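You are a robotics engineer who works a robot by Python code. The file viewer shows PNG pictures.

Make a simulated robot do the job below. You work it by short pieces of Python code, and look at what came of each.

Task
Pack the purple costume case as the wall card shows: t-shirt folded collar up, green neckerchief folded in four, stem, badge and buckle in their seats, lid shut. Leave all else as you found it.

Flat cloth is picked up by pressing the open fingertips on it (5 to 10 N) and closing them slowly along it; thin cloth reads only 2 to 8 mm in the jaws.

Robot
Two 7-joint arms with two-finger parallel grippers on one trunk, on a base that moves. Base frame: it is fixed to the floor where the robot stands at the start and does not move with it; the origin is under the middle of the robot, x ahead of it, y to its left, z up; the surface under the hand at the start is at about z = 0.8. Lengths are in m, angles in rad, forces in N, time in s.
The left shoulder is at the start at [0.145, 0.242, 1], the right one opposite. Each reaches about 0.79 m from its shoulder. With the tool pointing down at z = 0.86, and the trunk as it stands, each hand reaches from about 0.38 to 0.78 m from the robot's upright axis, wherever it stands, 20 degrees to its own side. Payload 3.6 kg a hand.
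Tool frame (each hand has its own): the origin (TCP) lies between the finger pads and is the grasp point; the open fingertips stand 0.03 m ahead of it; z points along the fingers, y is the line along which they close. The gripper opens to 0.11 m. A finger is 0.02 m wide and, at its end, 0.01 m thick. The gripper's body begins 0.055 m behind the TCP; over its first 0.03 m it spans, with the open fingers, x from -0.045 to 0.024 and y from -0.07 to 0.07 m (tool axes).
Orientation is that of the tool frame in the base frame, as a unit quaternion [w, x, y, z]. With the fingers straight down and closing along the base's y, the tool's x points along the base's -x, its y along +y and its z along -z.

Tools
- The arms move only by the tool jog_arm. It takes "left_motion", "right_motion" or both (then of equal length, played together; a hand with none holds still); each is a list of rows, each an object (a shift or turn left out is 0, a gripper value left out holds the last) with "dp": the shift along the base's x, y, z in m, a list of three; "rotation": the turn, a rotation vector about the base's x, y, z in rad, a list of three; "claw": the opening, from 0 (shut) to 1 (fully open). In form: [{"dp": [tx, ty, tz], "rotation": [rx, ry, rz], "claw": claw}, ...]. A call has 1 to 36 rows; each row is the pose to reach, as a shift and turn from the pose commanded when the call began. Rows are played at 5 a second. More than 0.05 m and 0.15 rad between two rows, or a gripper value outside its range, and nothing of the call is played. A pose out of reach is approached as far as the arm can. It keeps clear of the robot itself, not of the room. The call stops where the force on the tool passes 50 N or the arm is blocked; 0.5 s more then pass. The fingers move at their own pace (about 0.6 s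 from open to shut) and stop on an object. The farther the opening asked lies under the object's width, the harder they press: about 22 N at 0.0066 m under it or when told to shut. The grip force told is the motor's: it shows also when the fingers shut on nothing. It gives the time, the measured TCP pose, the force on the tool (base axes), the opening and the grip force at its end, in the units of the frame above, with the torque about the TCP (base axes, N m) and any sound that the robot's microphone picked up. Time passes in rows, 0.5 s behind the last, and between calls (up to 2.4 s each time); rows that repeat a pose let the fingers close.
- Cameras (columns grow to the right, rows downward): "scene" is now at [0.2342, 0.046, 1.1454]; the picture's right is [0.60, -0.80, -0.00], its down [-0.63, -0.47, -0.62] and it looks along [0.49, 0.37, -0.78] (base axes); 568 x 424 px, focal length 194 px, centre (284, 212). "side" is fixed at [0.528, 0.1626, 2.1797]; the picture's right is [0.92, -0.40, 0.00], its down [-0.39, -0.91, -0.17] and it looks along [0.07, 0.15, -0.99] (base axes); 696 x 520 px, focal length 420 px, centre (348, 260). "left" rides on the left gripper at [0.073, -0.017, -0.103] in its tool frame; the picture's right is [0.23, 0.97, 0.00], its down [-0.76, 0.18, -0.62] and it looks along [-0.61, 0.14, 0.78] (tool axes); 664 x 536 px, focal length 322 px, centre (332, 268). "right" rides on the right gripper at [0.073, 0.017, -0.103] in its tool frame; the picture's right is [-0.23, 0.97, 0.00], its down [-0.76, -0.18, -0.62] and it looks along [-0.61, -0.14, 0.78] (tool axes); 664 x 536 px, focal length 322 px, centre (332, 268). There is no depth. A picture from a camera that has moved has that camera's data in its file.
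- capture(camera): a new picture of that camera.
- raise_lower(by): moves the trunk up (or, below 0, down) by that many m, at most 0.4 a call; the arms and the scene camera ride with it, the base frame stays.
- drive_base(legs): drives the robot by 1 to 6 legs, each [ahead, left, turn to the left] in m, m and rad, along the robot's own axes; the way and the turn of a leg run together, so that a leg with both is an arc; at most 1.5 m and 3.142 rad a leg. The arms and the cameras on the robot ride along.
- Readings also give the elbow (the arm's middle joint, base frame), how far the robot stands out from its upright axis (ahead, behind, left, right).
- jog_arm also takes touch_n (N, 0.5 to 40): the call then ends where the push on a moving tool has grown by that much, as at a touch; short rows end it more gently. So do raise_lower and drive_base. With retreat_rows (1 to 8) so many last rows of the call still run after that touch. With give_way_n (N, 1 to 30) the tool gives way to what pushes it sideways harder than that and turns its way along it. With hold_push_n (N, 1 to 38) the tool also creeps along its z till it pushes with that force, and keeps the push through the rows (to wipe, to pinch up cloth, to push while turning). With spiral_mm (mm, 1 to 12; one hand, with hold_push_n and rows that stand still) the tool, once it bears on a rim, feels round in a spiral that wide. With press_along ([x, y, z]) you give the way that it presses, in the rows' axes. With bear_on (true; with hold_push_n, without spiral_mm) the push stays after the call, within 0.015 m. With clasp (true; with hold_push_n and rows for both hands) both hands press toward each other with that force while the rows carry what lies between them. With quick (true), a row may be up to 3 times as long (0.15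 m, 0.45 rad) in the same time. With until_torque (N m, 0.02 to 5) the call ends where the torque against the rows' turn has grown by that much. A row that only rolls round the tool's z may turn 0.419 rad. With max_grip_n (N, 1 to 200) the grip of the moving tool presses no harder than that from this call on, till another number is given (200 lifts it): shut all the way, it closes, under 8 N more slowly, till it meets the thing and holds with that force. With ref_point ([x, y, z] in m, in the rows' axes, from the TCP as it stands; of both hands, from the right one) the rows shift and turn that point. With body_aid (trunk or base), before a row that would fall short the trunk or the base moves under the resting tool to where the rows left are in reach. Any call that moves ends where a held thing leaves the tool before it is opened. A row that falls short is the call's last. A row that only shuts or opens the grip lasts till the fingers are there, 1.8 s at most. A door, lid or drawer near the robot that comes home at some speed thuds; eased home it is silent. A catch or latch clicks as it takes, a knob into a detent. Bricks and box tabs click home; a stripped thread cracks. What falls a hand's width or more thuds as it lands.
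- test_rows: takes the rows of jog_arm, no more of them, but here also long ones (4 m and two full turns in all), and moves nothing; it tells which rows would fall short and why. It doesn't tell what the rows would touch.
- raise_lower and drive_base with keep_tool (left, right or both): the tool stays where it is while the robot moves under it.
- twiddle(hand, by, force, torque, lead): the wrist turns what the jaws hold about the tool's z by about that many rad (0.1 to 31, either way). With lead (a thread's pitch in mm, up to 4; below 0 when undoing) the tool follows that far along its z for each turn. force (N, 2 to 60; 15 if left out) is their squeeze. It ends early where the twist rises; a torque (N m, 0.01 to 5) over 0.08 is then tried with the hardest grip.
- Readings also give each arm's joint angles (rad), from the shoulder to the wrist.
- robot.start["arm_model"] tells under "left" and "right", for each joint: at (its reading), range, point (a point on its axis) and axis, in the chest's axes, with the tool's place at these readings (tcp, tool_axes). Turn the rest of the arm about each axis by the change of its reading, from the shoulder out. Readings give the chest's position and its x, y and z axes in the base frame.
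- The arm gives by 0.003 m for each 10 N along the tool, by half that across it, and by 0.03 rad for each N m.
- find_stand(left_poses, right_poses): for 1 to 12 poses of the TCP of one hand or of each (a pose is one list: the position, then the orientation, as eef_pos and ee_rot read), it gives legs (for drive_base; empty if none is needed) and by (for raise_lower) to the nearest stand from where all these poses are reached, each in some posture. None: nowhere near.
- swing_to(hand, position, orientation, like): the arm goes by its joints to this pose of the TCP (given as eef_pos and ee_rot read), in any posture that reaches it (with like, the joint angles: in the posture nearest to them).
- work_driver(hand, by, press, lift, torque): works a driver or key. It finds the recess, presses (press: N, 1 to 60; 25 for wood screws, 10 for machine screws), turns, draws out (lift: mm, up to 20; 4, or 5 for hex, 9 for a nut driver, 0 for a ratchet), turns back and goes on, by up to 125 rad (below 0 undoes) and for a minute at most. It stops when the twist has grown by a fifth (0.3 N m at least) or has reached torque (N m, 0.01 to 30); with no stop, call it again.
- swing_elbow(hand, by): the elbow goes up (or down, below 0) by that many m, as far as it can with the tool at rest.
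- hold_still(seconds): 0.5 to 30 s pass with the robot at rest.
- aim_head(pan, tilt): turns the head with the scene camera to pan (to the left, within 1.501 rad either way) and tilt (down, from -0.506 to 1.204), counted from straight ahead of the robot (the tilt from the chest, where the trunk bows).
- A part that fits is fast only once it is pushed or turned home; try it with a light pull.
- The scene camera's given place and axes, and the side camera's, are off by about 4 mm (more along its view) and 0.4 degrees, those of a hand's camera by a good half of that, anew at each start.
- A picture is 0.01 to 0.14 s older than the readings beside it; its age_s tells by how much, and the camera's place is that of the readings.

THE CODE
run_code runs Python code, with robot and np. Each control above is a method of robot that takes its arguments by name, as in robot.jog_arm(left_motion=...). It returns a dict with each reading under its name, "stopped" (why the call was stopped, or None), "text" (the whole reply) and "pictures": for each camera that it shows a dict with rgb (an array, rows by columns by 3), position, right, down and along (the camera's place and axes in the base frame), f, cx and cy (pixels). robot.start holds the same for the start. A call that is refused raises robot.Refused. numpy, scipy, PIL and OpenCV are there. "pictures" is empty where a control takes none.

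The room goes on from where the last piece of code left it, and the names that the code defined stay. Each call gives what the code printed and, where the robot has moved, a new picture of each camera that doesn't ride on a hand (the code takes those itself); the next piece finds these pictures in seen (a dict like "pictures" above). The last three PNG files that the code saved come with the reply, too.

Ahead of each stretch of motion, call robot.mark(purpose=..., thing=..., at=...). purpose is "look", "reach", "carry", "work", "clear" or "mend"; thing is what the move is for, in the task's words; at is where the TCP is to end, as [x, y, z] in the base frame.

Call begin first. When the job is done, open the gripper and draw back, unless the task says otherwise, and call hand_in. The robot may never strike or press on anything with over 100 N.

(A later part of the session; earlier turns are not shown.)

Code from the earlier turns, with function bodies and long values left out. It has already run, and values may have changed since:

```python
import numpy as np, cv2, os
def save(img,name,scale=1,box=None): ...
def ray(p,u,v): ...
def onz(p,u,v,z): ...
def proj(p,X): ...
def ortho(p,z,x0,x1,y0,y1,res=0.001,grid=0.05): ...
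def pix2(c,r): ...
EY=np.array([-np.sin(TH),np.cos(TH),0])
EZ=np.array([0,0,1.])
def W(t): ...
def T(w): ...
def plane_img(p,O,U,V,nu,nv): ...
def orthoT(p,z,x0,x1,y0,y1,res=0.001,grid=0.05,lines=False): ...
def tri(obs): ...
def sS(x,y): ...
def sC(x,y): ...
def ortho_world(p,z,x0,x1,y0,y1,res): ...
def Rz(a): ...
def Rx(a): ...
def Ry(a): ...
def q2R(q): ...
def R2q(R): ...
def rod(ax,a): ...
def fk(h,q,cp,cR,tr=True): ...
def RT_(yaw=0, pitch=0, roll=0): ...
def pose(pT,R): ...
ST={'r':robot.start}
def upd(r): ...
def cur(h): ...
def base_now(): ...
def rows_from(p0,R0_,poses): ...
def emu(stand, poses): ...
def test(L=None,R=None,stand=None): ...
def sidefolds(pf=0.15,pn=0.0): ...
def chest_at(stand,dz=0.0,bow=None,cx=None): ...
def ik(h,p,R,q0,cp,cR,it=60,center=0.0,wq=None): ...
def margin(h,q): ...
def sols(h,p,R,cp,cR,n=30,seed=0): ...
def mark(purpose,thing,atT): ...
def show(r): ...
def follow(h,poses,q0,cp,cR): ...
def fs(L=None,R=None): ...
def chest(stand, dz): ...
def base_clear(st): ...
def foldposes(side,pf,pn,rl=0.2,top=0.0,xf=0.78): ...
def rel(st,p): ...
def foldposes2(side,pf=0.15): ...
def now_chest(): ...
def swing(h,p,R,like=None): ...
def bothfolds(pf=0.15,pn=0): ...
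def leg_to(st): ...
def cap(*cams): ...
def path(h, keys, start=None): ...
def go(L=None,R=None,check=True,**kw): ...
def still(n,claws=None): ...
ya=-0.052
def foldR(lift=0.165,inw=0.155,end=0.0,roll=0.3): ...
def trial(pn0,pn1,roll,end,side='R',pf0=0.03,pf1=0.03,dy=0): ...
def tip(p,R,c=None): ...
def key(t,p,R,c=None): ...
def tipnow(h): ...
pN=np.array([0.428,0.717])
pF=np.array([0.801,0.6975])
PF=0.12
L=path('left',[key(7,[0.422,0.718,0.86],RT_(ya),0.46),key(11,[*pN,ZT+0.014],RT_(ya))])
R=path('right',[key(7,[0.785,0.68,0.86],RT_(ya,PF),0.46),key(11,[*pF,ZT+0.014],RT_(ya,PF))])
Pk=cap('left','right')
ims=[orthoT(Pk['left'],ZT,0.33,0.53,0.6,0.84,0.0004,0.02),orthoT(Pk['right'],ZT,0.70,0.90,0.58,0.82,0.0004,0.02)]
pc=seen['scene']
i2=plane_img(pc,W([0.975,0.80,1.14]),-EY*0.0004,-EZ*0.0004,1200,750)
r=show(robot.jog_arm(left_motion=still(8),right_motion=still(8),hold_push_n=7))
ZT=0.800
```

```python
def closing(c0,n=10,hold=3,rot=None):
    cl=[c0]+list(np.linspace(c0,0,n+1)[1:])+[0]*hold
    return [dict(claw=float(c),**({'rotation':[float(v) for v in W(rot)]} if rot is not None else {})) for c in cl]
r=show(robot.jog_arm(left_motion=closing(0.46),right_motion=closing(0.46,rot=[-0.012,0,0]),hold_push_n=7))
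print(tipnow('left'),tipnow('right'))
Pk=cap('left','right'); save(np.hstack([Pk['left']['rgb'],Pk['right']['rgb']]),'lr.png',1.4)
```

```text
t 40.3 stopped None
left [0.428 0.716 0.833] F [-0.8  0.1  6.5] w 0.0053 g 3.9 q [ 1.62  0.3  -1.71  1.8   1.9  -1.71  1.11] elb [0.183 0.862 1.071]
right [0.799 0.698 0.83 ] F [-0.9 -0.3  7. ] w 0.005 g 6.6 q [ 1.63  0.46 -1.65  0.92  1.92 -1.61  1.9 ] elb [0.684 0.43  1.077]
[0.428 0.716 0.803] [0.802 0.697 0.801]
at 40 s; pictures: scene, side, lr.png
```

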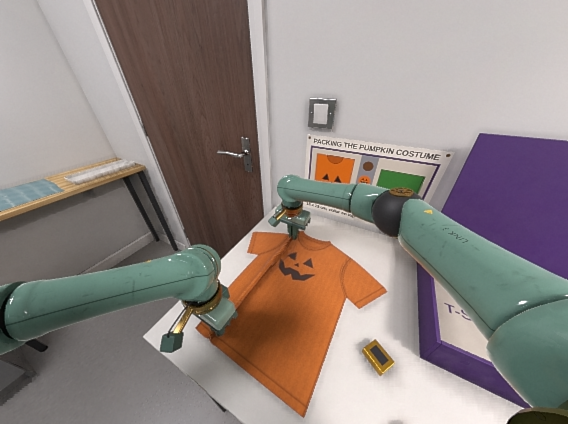

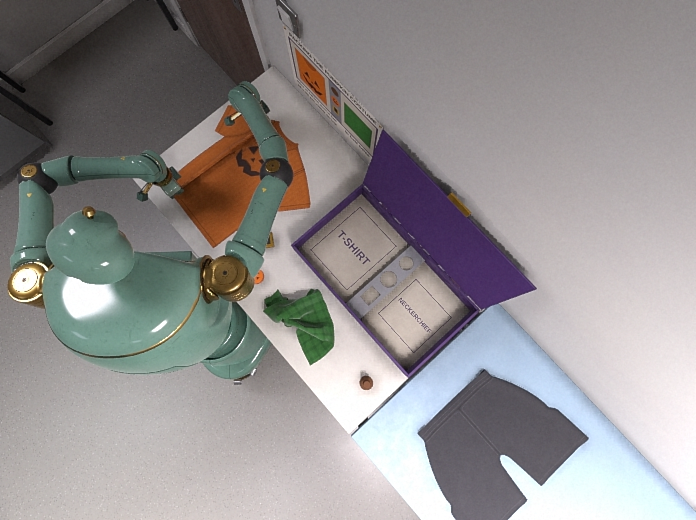

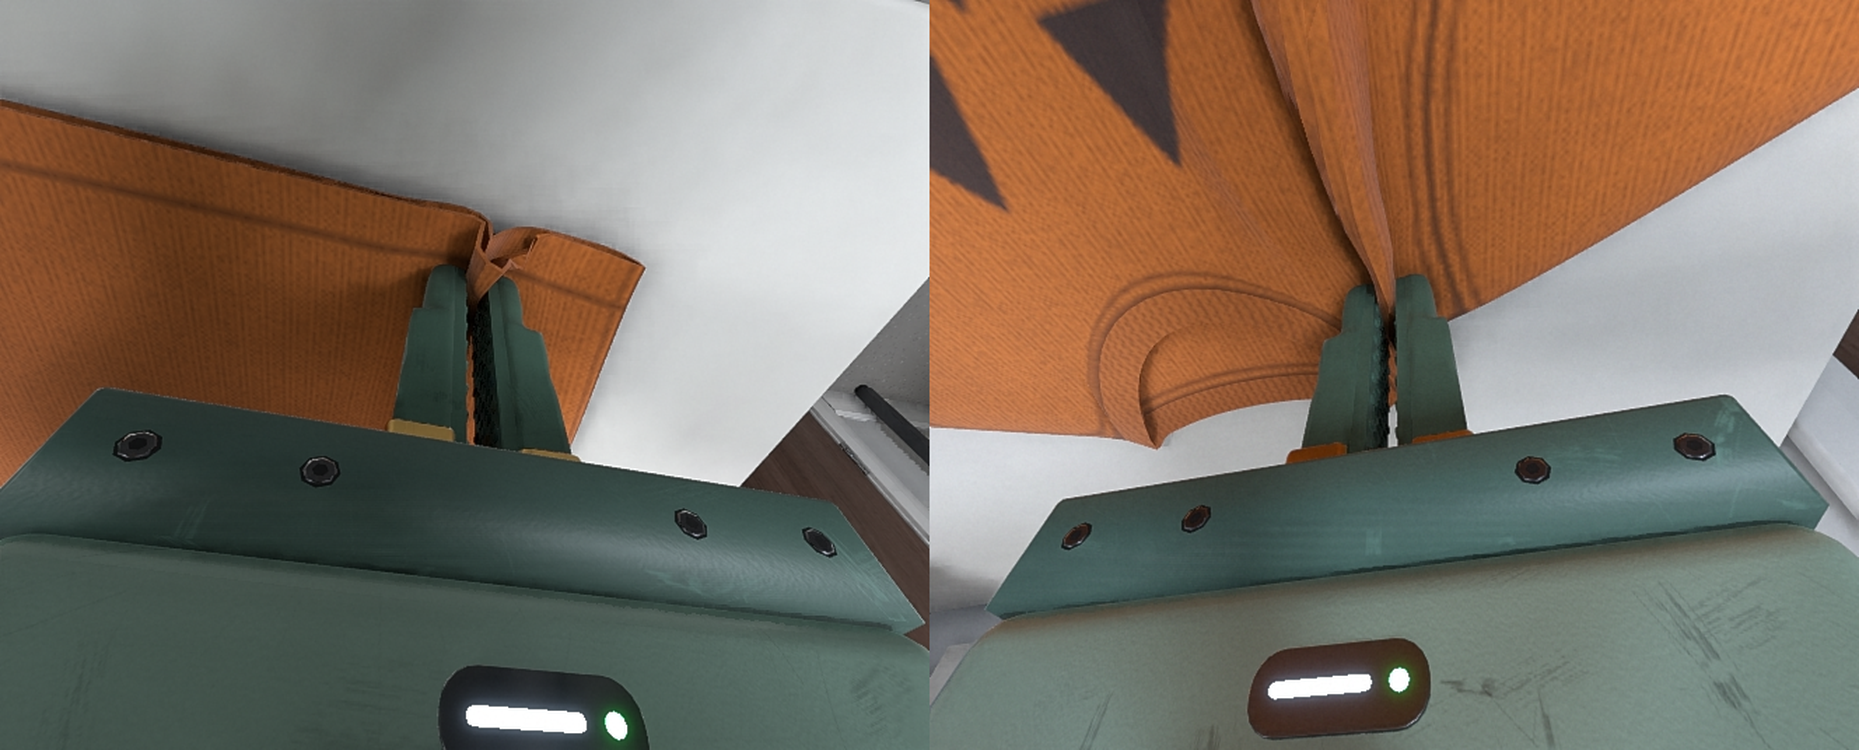

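```python
save(Pk['left']['rgb'],'z1.png',7,(270,120,470,260))
save(Pk['right']['rgb'],'z2.png',5,(200,60,440,300))
save(seen['scene']['rgb'],'z3.png',6,(170,200,400,424))
print(r['text'])
```

```text
time: 40.3
left_eef_pos: [0.1803, 0.8148, 0.8326]
left_ee_rot: [0.0, -0.134, 0.991, 0.001]
left_contact_force: [-0.8, -0.2, 6.5]
left_mean force: [-0.27, -0.19, 7.02]
left_torque: [0.08, 0.03, -0.01]
left_gripper_width: 0.0053
left_grasp_force: 3.9
left_joint angles: [1.623, 0.302, -1.714, 1.796, 1.902, -1.709, 1.11]
left_elbow: [-0.0981, 0.8761, 1.0709]
right_eef_pos: [0.5376, 0.9139, 0.8304]
right_ee_rot: [0.06, -0.135, 0.989, 0.008]
right_contact_force: [-0.8, -0.6, 7.0]
right_mean force: [-0.63, -0.46, 6.83]
right_torque: [-0.03, 0.07, 0.0]
right_gripper_width: 0.005
right_grasp_force: 6.6
right_joint angles: [1.628, 0.459, -1.653, 0.916, 1.915, -1.613, 1.899]
right_elbow: [0.5129, 0.6241, 1.077]
left joints allow a turn about the tool's z of: [4.538, -2.443]
right joints allow a turn about the tool's z of: [1.047, -4.887]
trunk travel left (down, up): [-0.24, 0.523]
robot x, y, heading: [0.0463, 0.3991, 1.201]
stands out: [0.72, 0.33, 0.36, 0.42]
chest position: [0.0711, 0.4652, 1.1267]
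chest axes: [[0.3555, 0.9116, -0.2064], [-0.9317, 0.3633, -0.0003], [0.0747, 0.1924, 0.9785]]
head pan, tilt: [-0.4, 0.62]
at 40 s; pictures: z1.png, z2.png, z3.png
```

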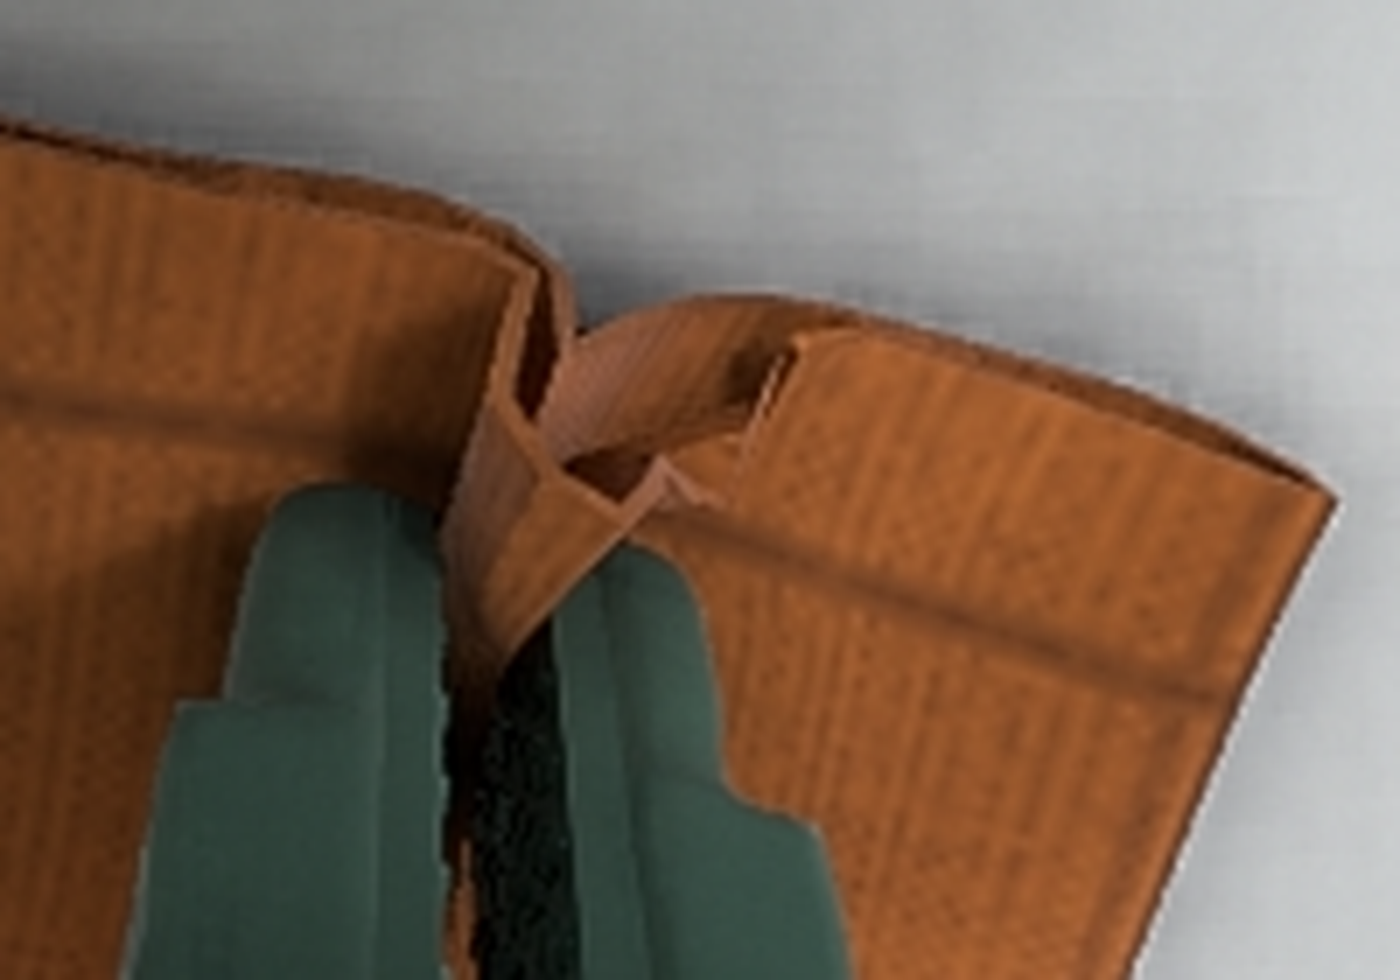

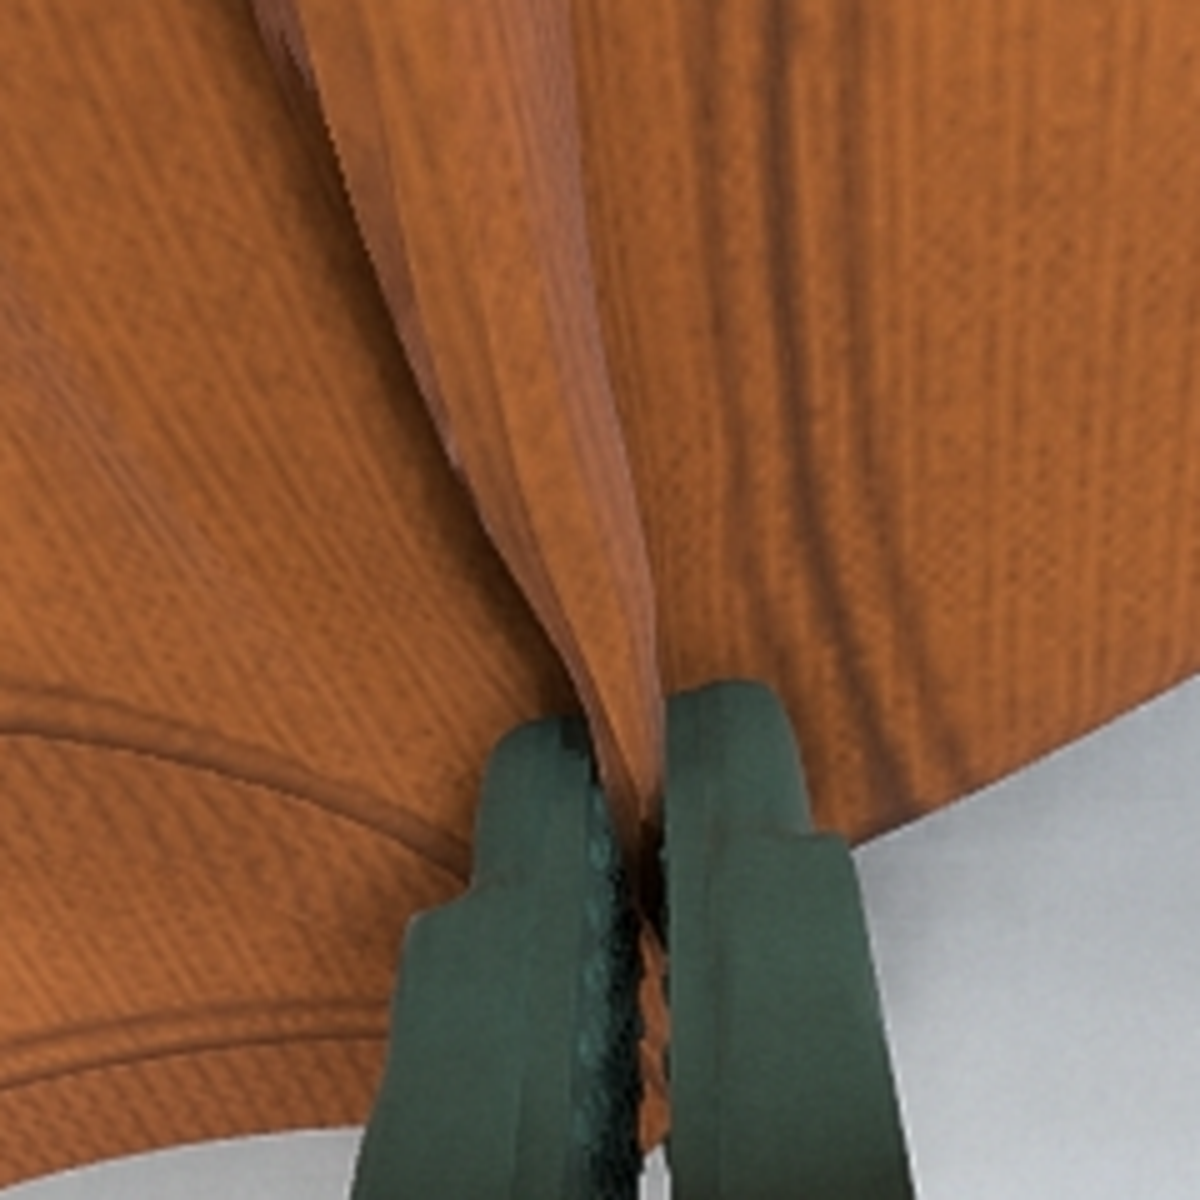

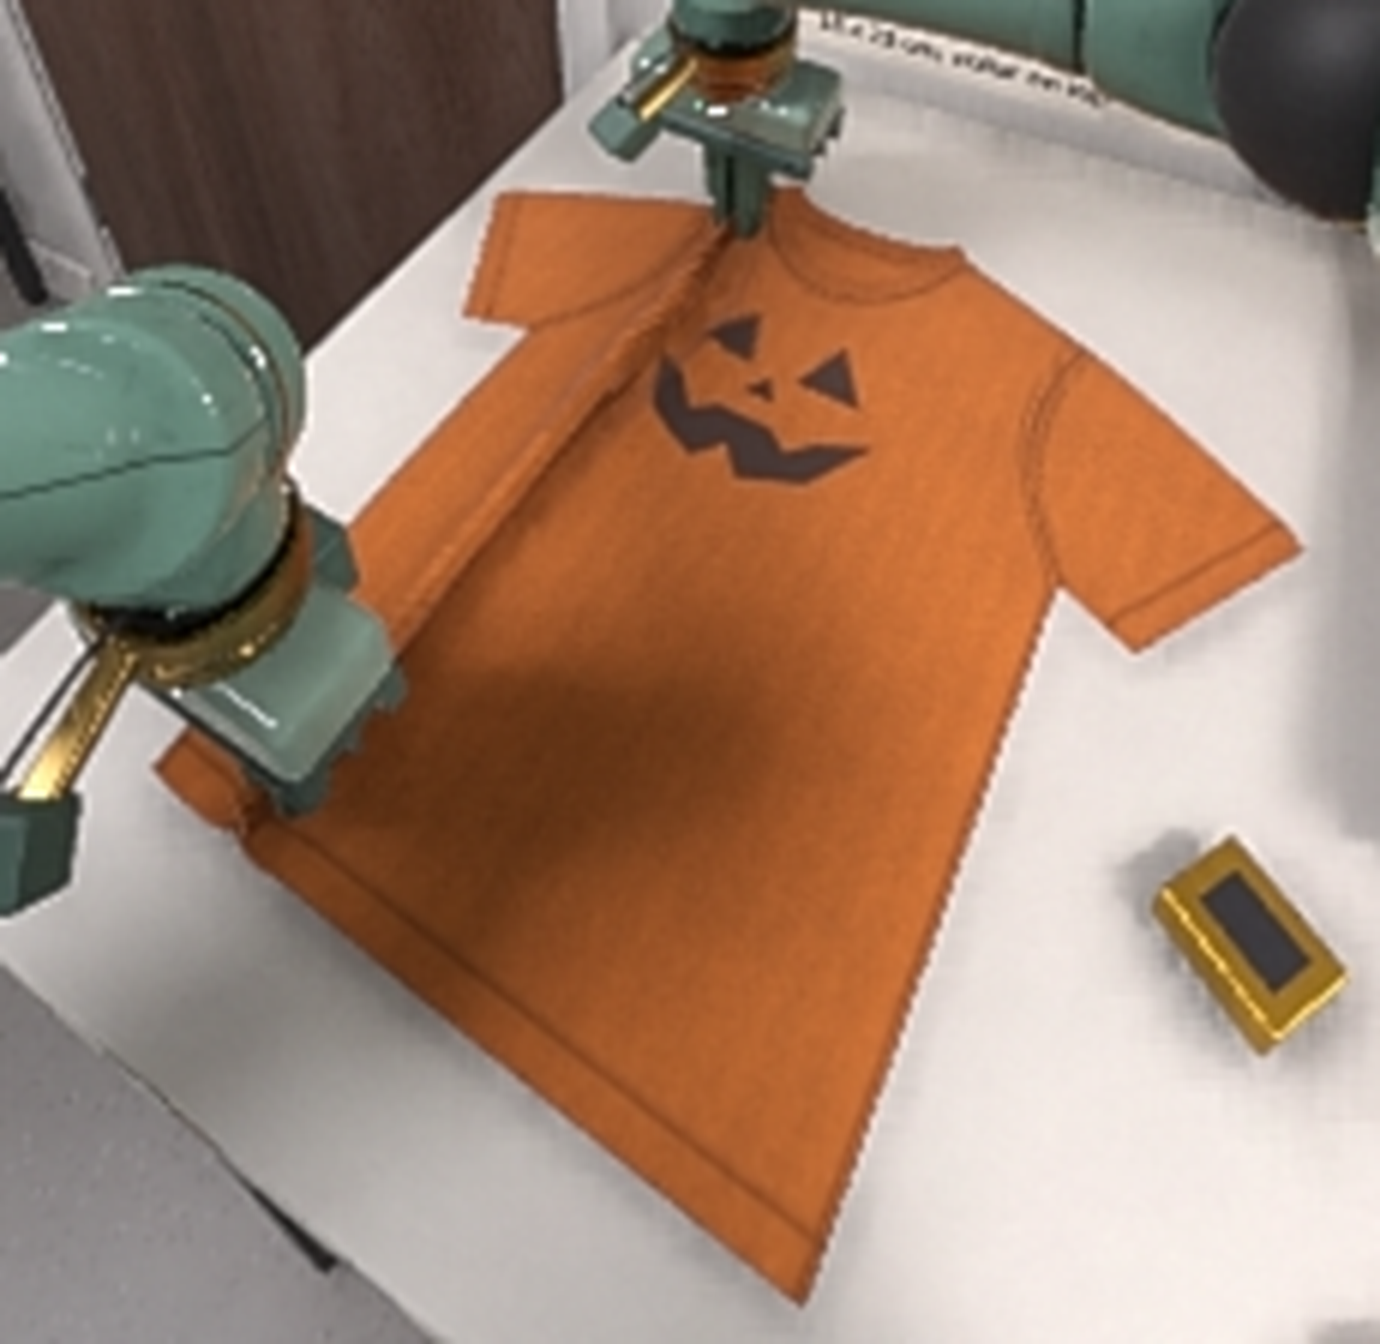

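```python
tN=tipnow('left');tF=tipnow('right')
L=path('left',[key(3,tN+[-0.001,-0.008,0.018],RT_(ya),0),key(9,tN+[-0.005,-0.08,0.11],RT_(ya)),key(14,tN+[-0.0095,-0.155,0.16],RT_(ya))])
R=path('right',[key(3,tF+[0.001,-0.008,0.018],RT_(ya,PF),0),key(9,tF+[-0.003,-0.08,0.11],RT_(ya,PF)),key(14,tF+[-0.0065,-0.155,0.162],RT_(ya,PF))])
L=[(p,Rr,0) for p,Rr,c in L];R=[(p,Rr,0) for p,Rr,c in R]
mark('work','t-shirt',R[-1][0])
r=go(L,R)
Pk=cap('left','right','scene'); save(np.hstack([Pk['left']['rgb'],Pk['right']['rgb']]),'lr.png',1.4); save(Pk['scene']['rgb'],'z3.png',4,(130,120,430,424))
```

```text
t 43.6 stopped None
left [0.418 0.562 0.99 ] F [ 0.4 -0.3 -0.2] w 0.0045 g 2.5 q [ 2.05 -0.   -1.59  1.96  2.35 -1.74  1.56] elb [0.256 0.8   1.208]
right [0.793 0.542 0.988] F [-0.3  0.2  0. ] w 0.005 g 5.2 q [ 1.98  1.03 -1.67  1.67  2.22 -1.99  2.21] elb [0.723 0.258 1.157]
["left joints allow a turn about the tool's z of: [5.236, -2.269]", "right joints allow a turn about the tool's z of: [0.873, -5.76]"]
at 44 s; pictures: scene, side, lr.png, z3.png
```

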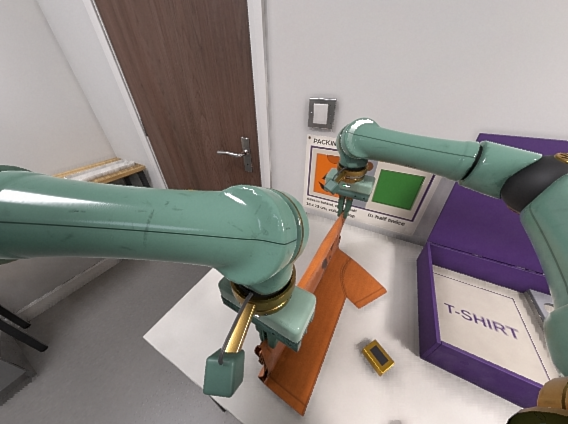

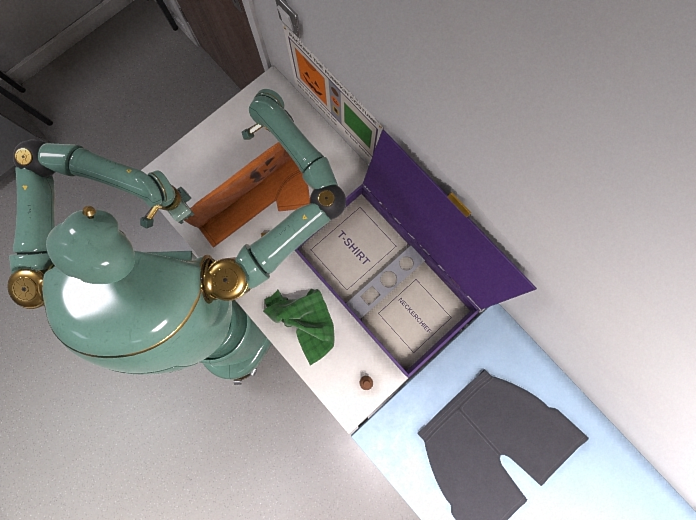

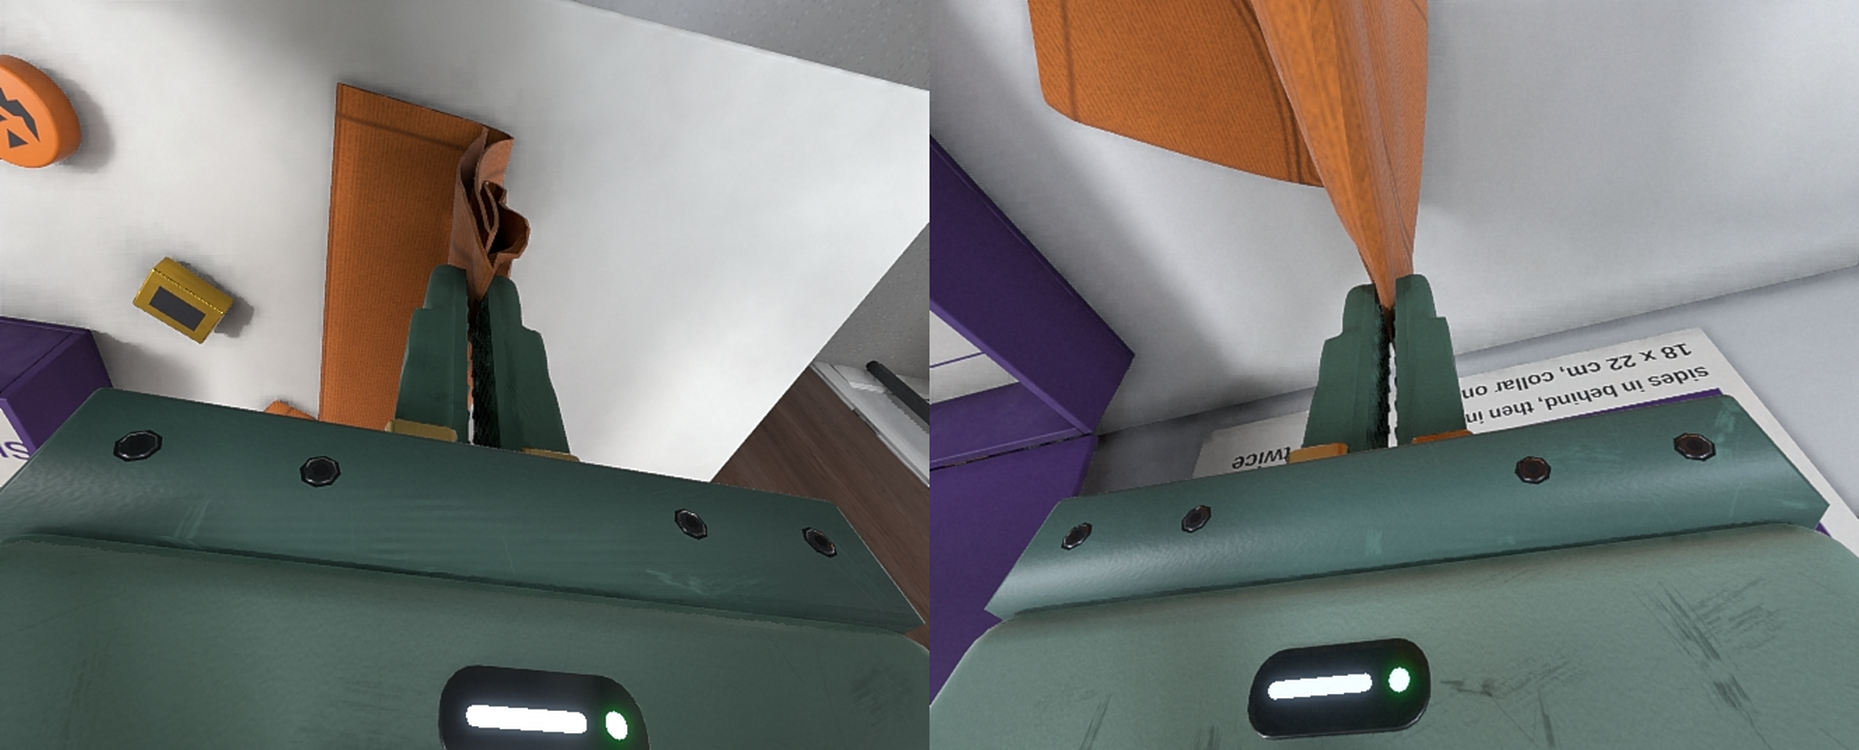

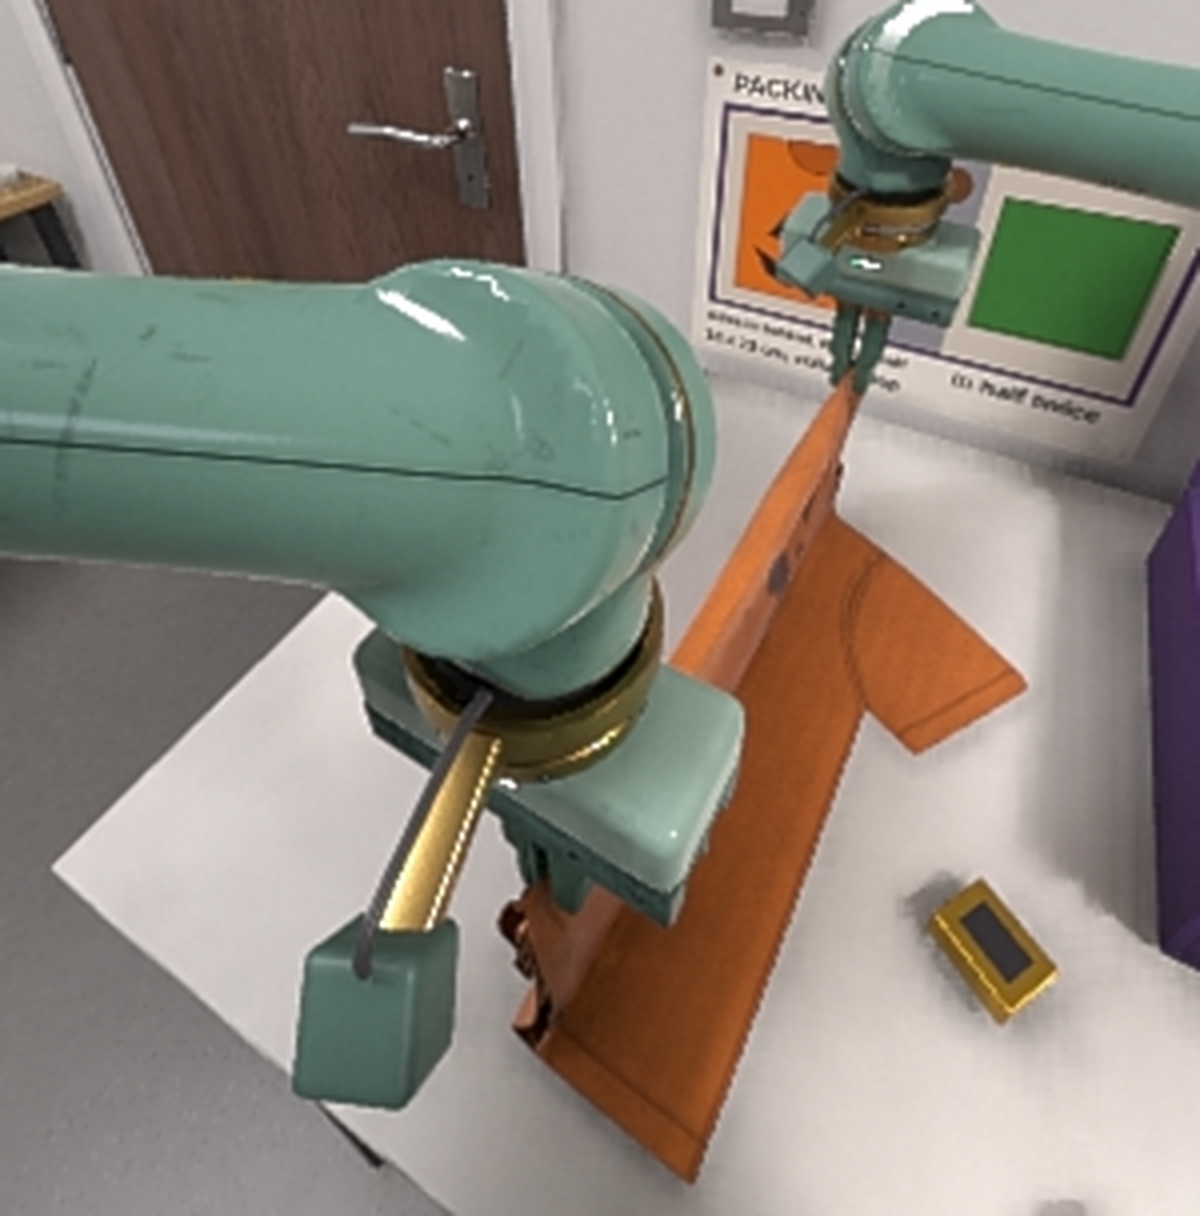

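```python
def laykeys(t0,pf,sg,end=0.025,roll=0.17,sp=0.0):
    u=np.array([np.cos(ya),np.sin(ya),0]);v=np.array([-np.sin(ya),np.cos(ya),0])*sg; b=np.array([t0[0],t0[1],ZT])+sp*u
    return [key(4,b-0.115*v+[0,0,0.138],RT_(ya,pf,-sg*roll*0.5)),key(10,b-0.035*v+[0,0,0.068],RT_(ya,pf,-sg*roll)),key(14,b+(end-0.012)*v+[0,0,0.028],RT_(ya,pf,-sg*roll)),key(17,b+end*v+[0,0,0.012],RT_(ya,pf,-sg*roll))]
for end,roll,pf in ((0.025,0.2,0.16),(0.025,0.15,0.16),(0.02,0.15,0.16),(0.02,0.12,0.16)):
    L=path('left',laykeys(tN,0,1,end,0.28,-0.003)); R=path('right',laykeys(tF,pf,1,end,roll,0.0))
    t=test(L,R)['text']; print(end,roll,t)
    if 'every row' in t: break
mark('work','t-shirt',R[-1][0])
r=go(L,R)
Pk=cap('left','right','scene'); save(np.hstack([Pk['left']['rgb'],Pk['right']['rgb']]),'lr.png',1.4); save(Pk['scene']['rgb'],'z3.png',5,(150,190,400,424))
```

```text
0.025 0.2 right hand would fall short: row 16, 17 (row 16: the arm is stretched; short by 0.007 m and 0.0 rad; the last pose is in reach with the trunk moved by -0.1 m; with body_aid the robot looks for a place from which the rows are in reach)
0.025 0.15 every row is in reach
t 48.5 stopped None
left [0.427 0.75  0.841] F [ 0.2 -0.7  0. ] w 0.0048 g 2.5 q [ 1.52  0.42 -1.54  1.65  2.12 -1.71  0.79] elb [0.147 0.874 1.048]
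right [0.798 0.726 0.842] F [-0.2  0.1 -0.1] w 0.005 g 5.6 q [ 1.64  0.13 -1.66  0.39  1.96 -1.78  1.77] elb [0.621 0.51  1.075]
["left joints allow a turn about the tool's z of: [4.363, -2.967]", "right joints allow a turn about the tool's z of: [1.396, -4.712]"]
at 49 s; pictures: scene, side, lr.png, z3.png
```

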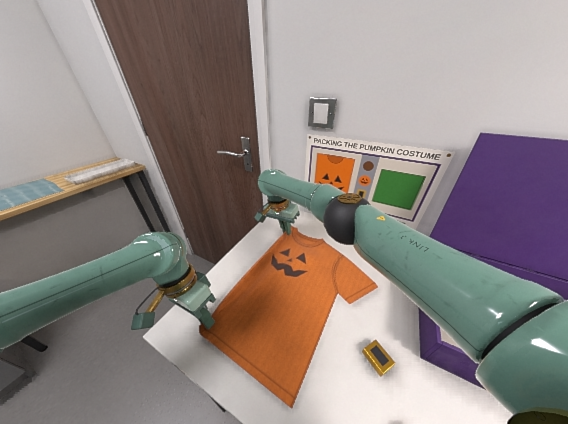

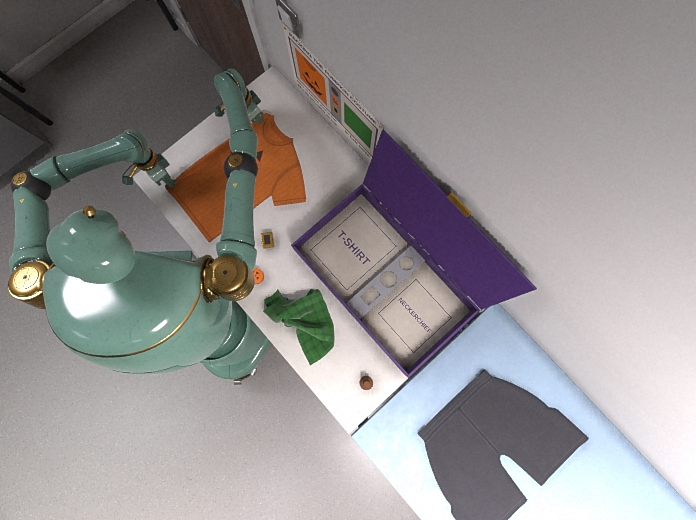

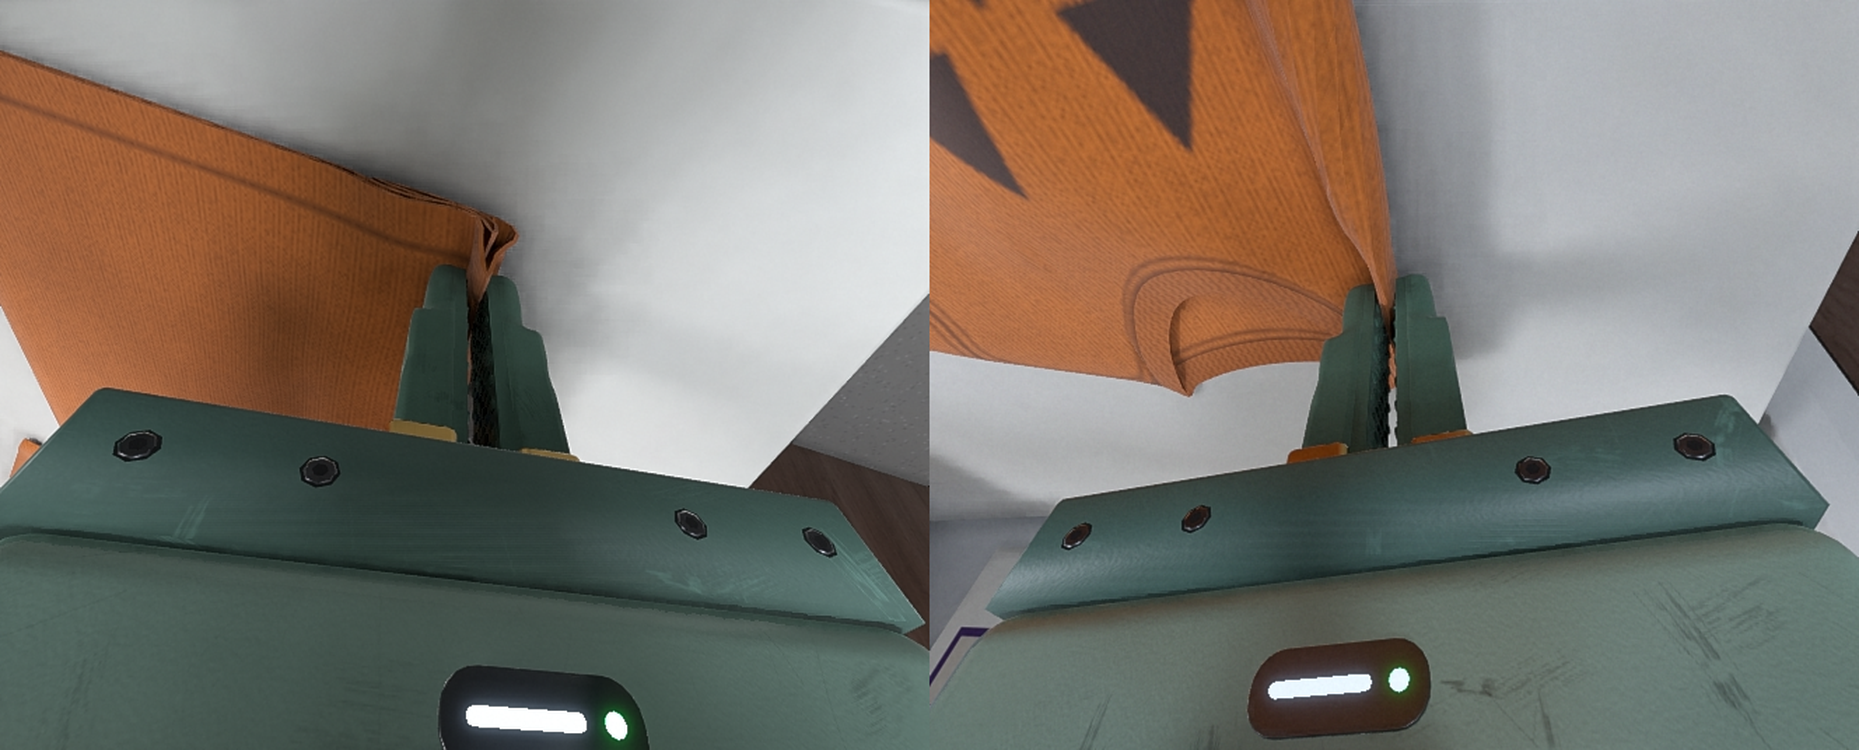

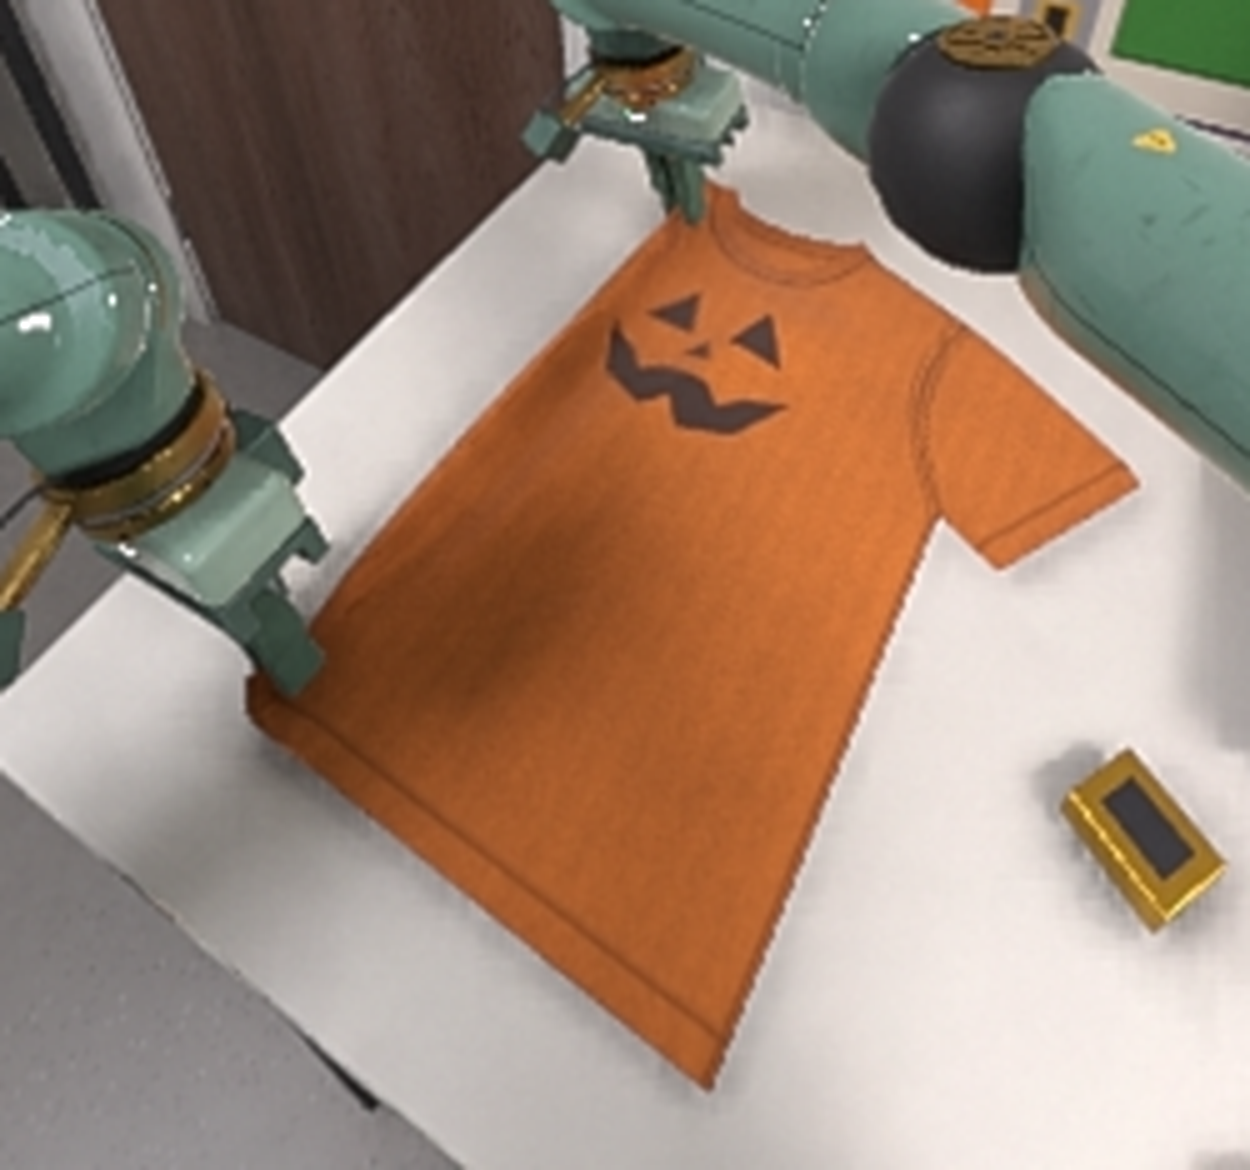

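```python
a=tipnow('left');b=tipnow('right');Ra=cur('left')[1];Rb=cur('right')[1]
L=path('left',[key(3,a+[0,0,0.002],Ra,0.28),key(6,a+[0,0.006,0.04],Ra,0.4),key(11,[0.425,0.65,0.865],RT_(ya,-0.03,0),0.46),key(15,[0.422,0.595,0.84],RT_(ya,-0.05,0))])
R=path('right',[key(3,b+[0,0,0.002],Rb,0.28),key(6,b+[-0.003,0.002,0.04],Rb,0.4),key(11,[0.795,0.63,0.865],RT_(ya,0.08,0),0.46),key(15,[0.793,0.575,0.84],RT_(ya,0.03,0))])
mark('clear','t-shirt',R[5][0])
r=go(L,R)
Pk=cap('left','right','scene','side')
ims=[orthoT(Pk[c],0.803,0.35,0.9,0.36,0.84,0.0008) for c in ('scene','left','right','side')]
save(np.vstack([np.hstack(ims[:2]),np.hstack(ims[2:])]),'o.png',1.1)
```

```text
t 57.0 stopped None
left [0.423 0.595 0.87 ] F [-0.3 -0.5  0. ] w 0.0498 g 0.0 q [ 1.74  0.04 -1.74  1.91  2.05 -1.74  1.48] elb [0.253 0.819 1.105]
right [0.792 0.575 0.87 ] F [0.5 0.  0. ] w 0.051 g 0.0 q [ 1.68  0.92 -1.62  1.5   2.01 -1.72  2.05] elb [0.726 0.294 1.1  ]
["left joints allow a turn about the tool's z of: [5.061, -2.269]", "right joints allow a turn about the tool's z of: [1.047, -5.236]"]
at 57 s; pictures: scene, side, o.png
```

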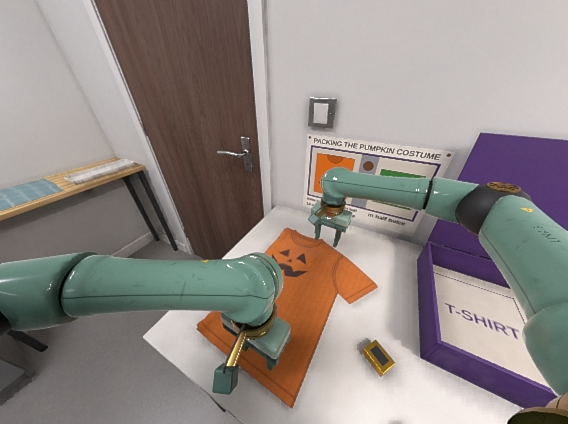

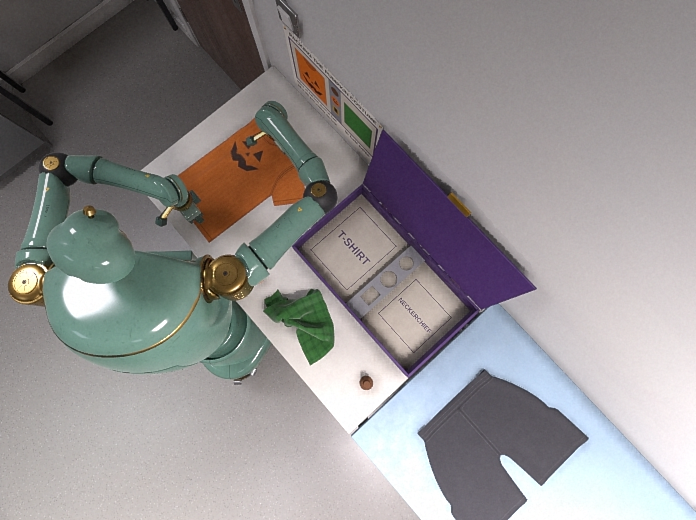

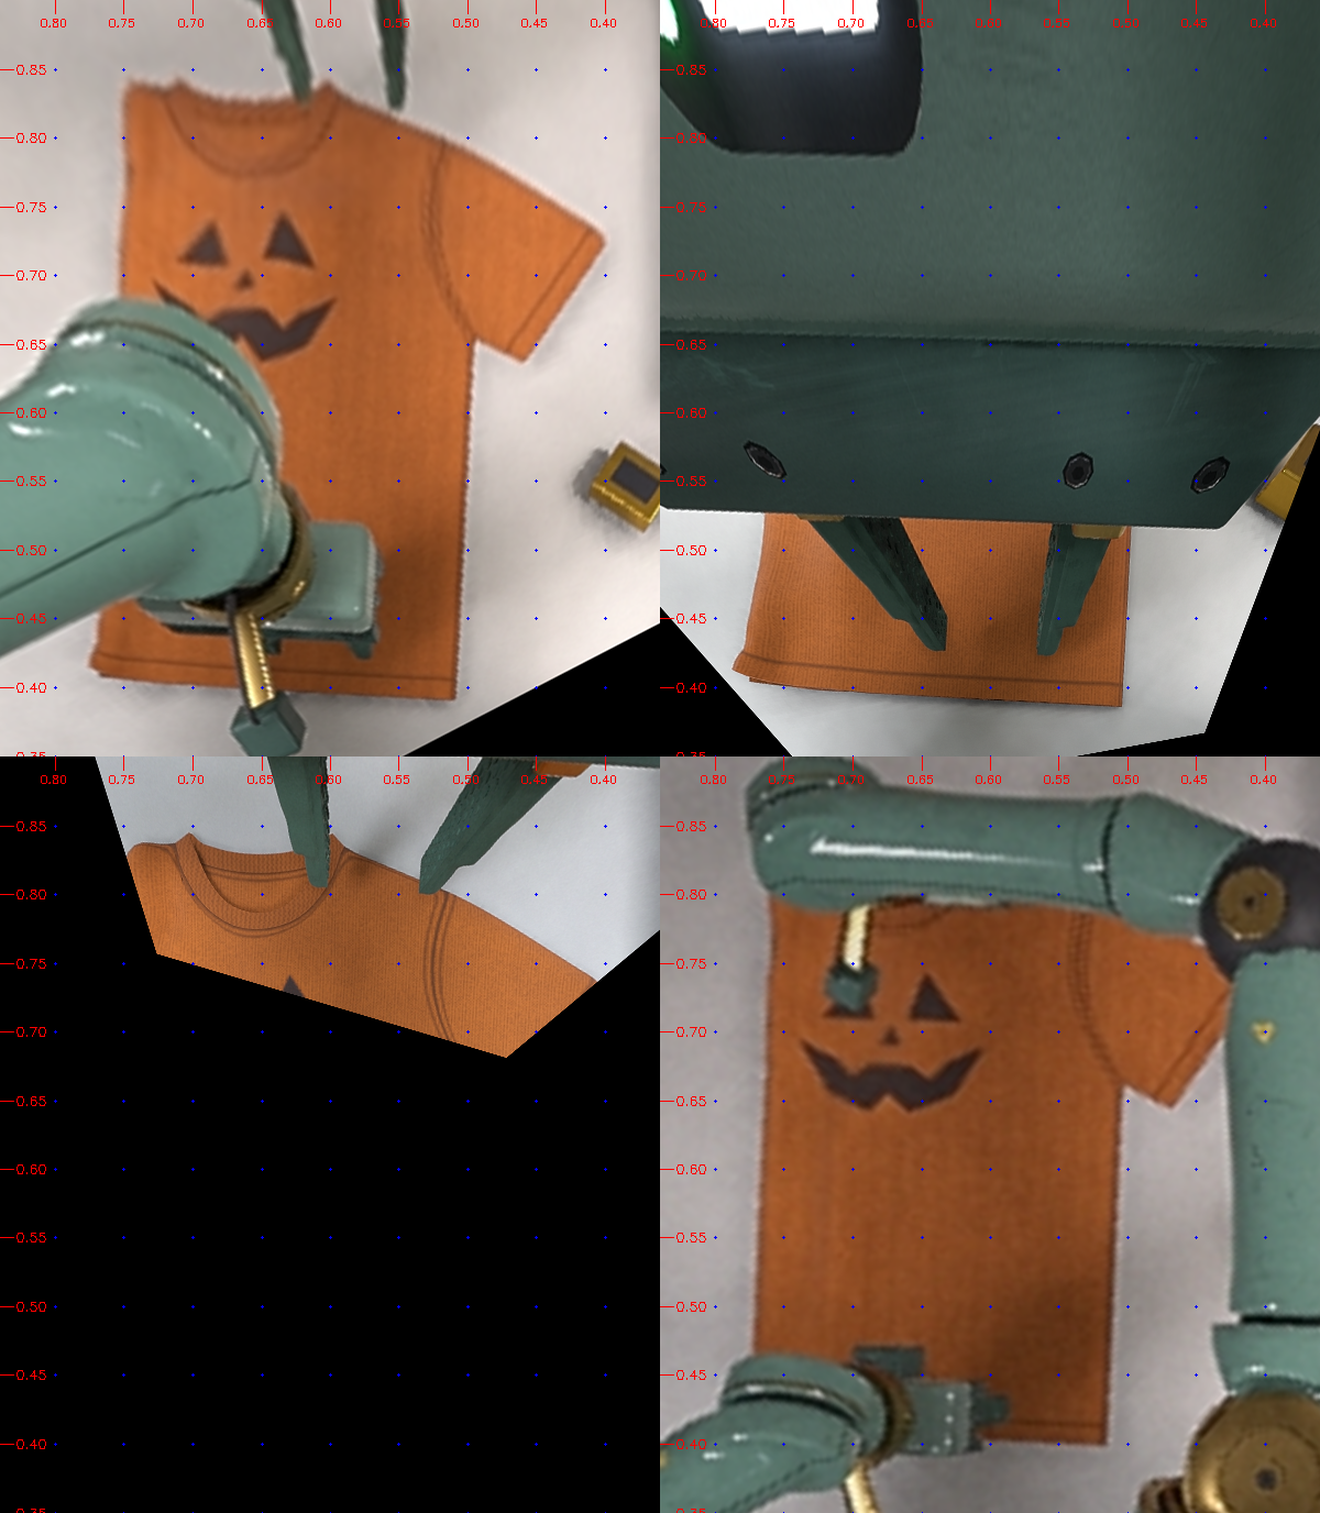

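```python
ya=-0.047
pN=np.array([0.421,0.580]);pF=np.array([0.790,0.5625]);PN=-0.08
ok=None
for end,roll,pn1 in ((0.025,0.25,-0.12),(0.025,0.2,-0.14),(0.02,0.15,-0.14)):
    A=[tip([*pN,ZT],RT_(ya,PN)),tip([pN[0]+0.007,pN[1]+0.15,ZT+0.15],RT_(ya,PN)),tip([pN[0],pN[1]-end,ZT+0.012],RT_(ya,pn1,roll)),tip([pN[0]+0.01,pN[1]-end,ZT+0.045],RT_(ya,pn1,roll))]
    B=[tip([*pF,ZT],RT_(ya,0)),tip([pF[0]+0.007,pF[1]+0.15,ZT+0.15],RT_(ya,0.0)),tip([pF[0],pF[1]-end,ZT+0.012],RT_(ya,0,roll)),tip([pF[0],pF[1]-end,ZT+0.05],RT_(ya,0,roll))]
    t=test(A,B)['text'];print(end,roll,pn1,t)
    if 'every row' in t: ok=(end,roll,pn1);break
assert ok
L=path('left',[key(5,[*pN,ZT+0.009],RT_(ya,PN,0.004))]);R=path('right',[key(5,[*pF,ZT+0.009],RT_(ya,0.0,-0.008))])
mark('reach','t-shirt',R[-1][0]);r=go(L,R)
mark('work','t-shirt',R[-1][0]-[0,0,0.008])
r=show(robot.jog_arm(left_motion=still(6),right_motion=still(6),hold_push_n=7))
for h in ('left','right'): print(h,tipnow(h),T(ST['r'][h+'_torque']))
```

```text
0.025 0.25 -0.12 every row is in reach
t 58.5 stopped None
left [0.423 0.58  0.839] F [-0.3 -0.1  0.2] w 0.0498 g 0.0 q [ 1.69 -0.02 -1.8   1.86  2.   -1.72  1.49] elb [0.266 0.803 1.088]
right [0.79  0.563 0.839] F [0.3 0.2 0.1] w 0.051 g 0.1 q [ 1.61  0.94 -1.62  1.49  1.99 -1.66  1.99] elb [0.724 0.288 1.087]
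["left joints allow a turn about the tool's z of: [4.887, -2.094]", "right joints allow a turn about the tool's z of: [1.047, -5.061]"]
t 59.8 stopped None
left [0.423 0.58  0.833] F [0.3 1.4 7.7] w 0.0493 g 0.0 q [ 1.67 -0.02 -1.81  1.85  1.98 -1.71  1.48] elb [0.266 0.803 1.083]
right [0.79  0.563 0.83 ] F [ 0.2 -1.3  7.8] w 0.051 g 0.1 q [ 1.59  0.93 -1.62  1.48  1.97 -1.64  1.98] elb [0.724 0.29  1.082]
left [0.421 0.58  0.803] [-0.063 -0.063  0.01 ]
right [0.79  0.563 0.8  ] [0.013 0.07  0.   ]
at 60 s; pictures: scene, side
```

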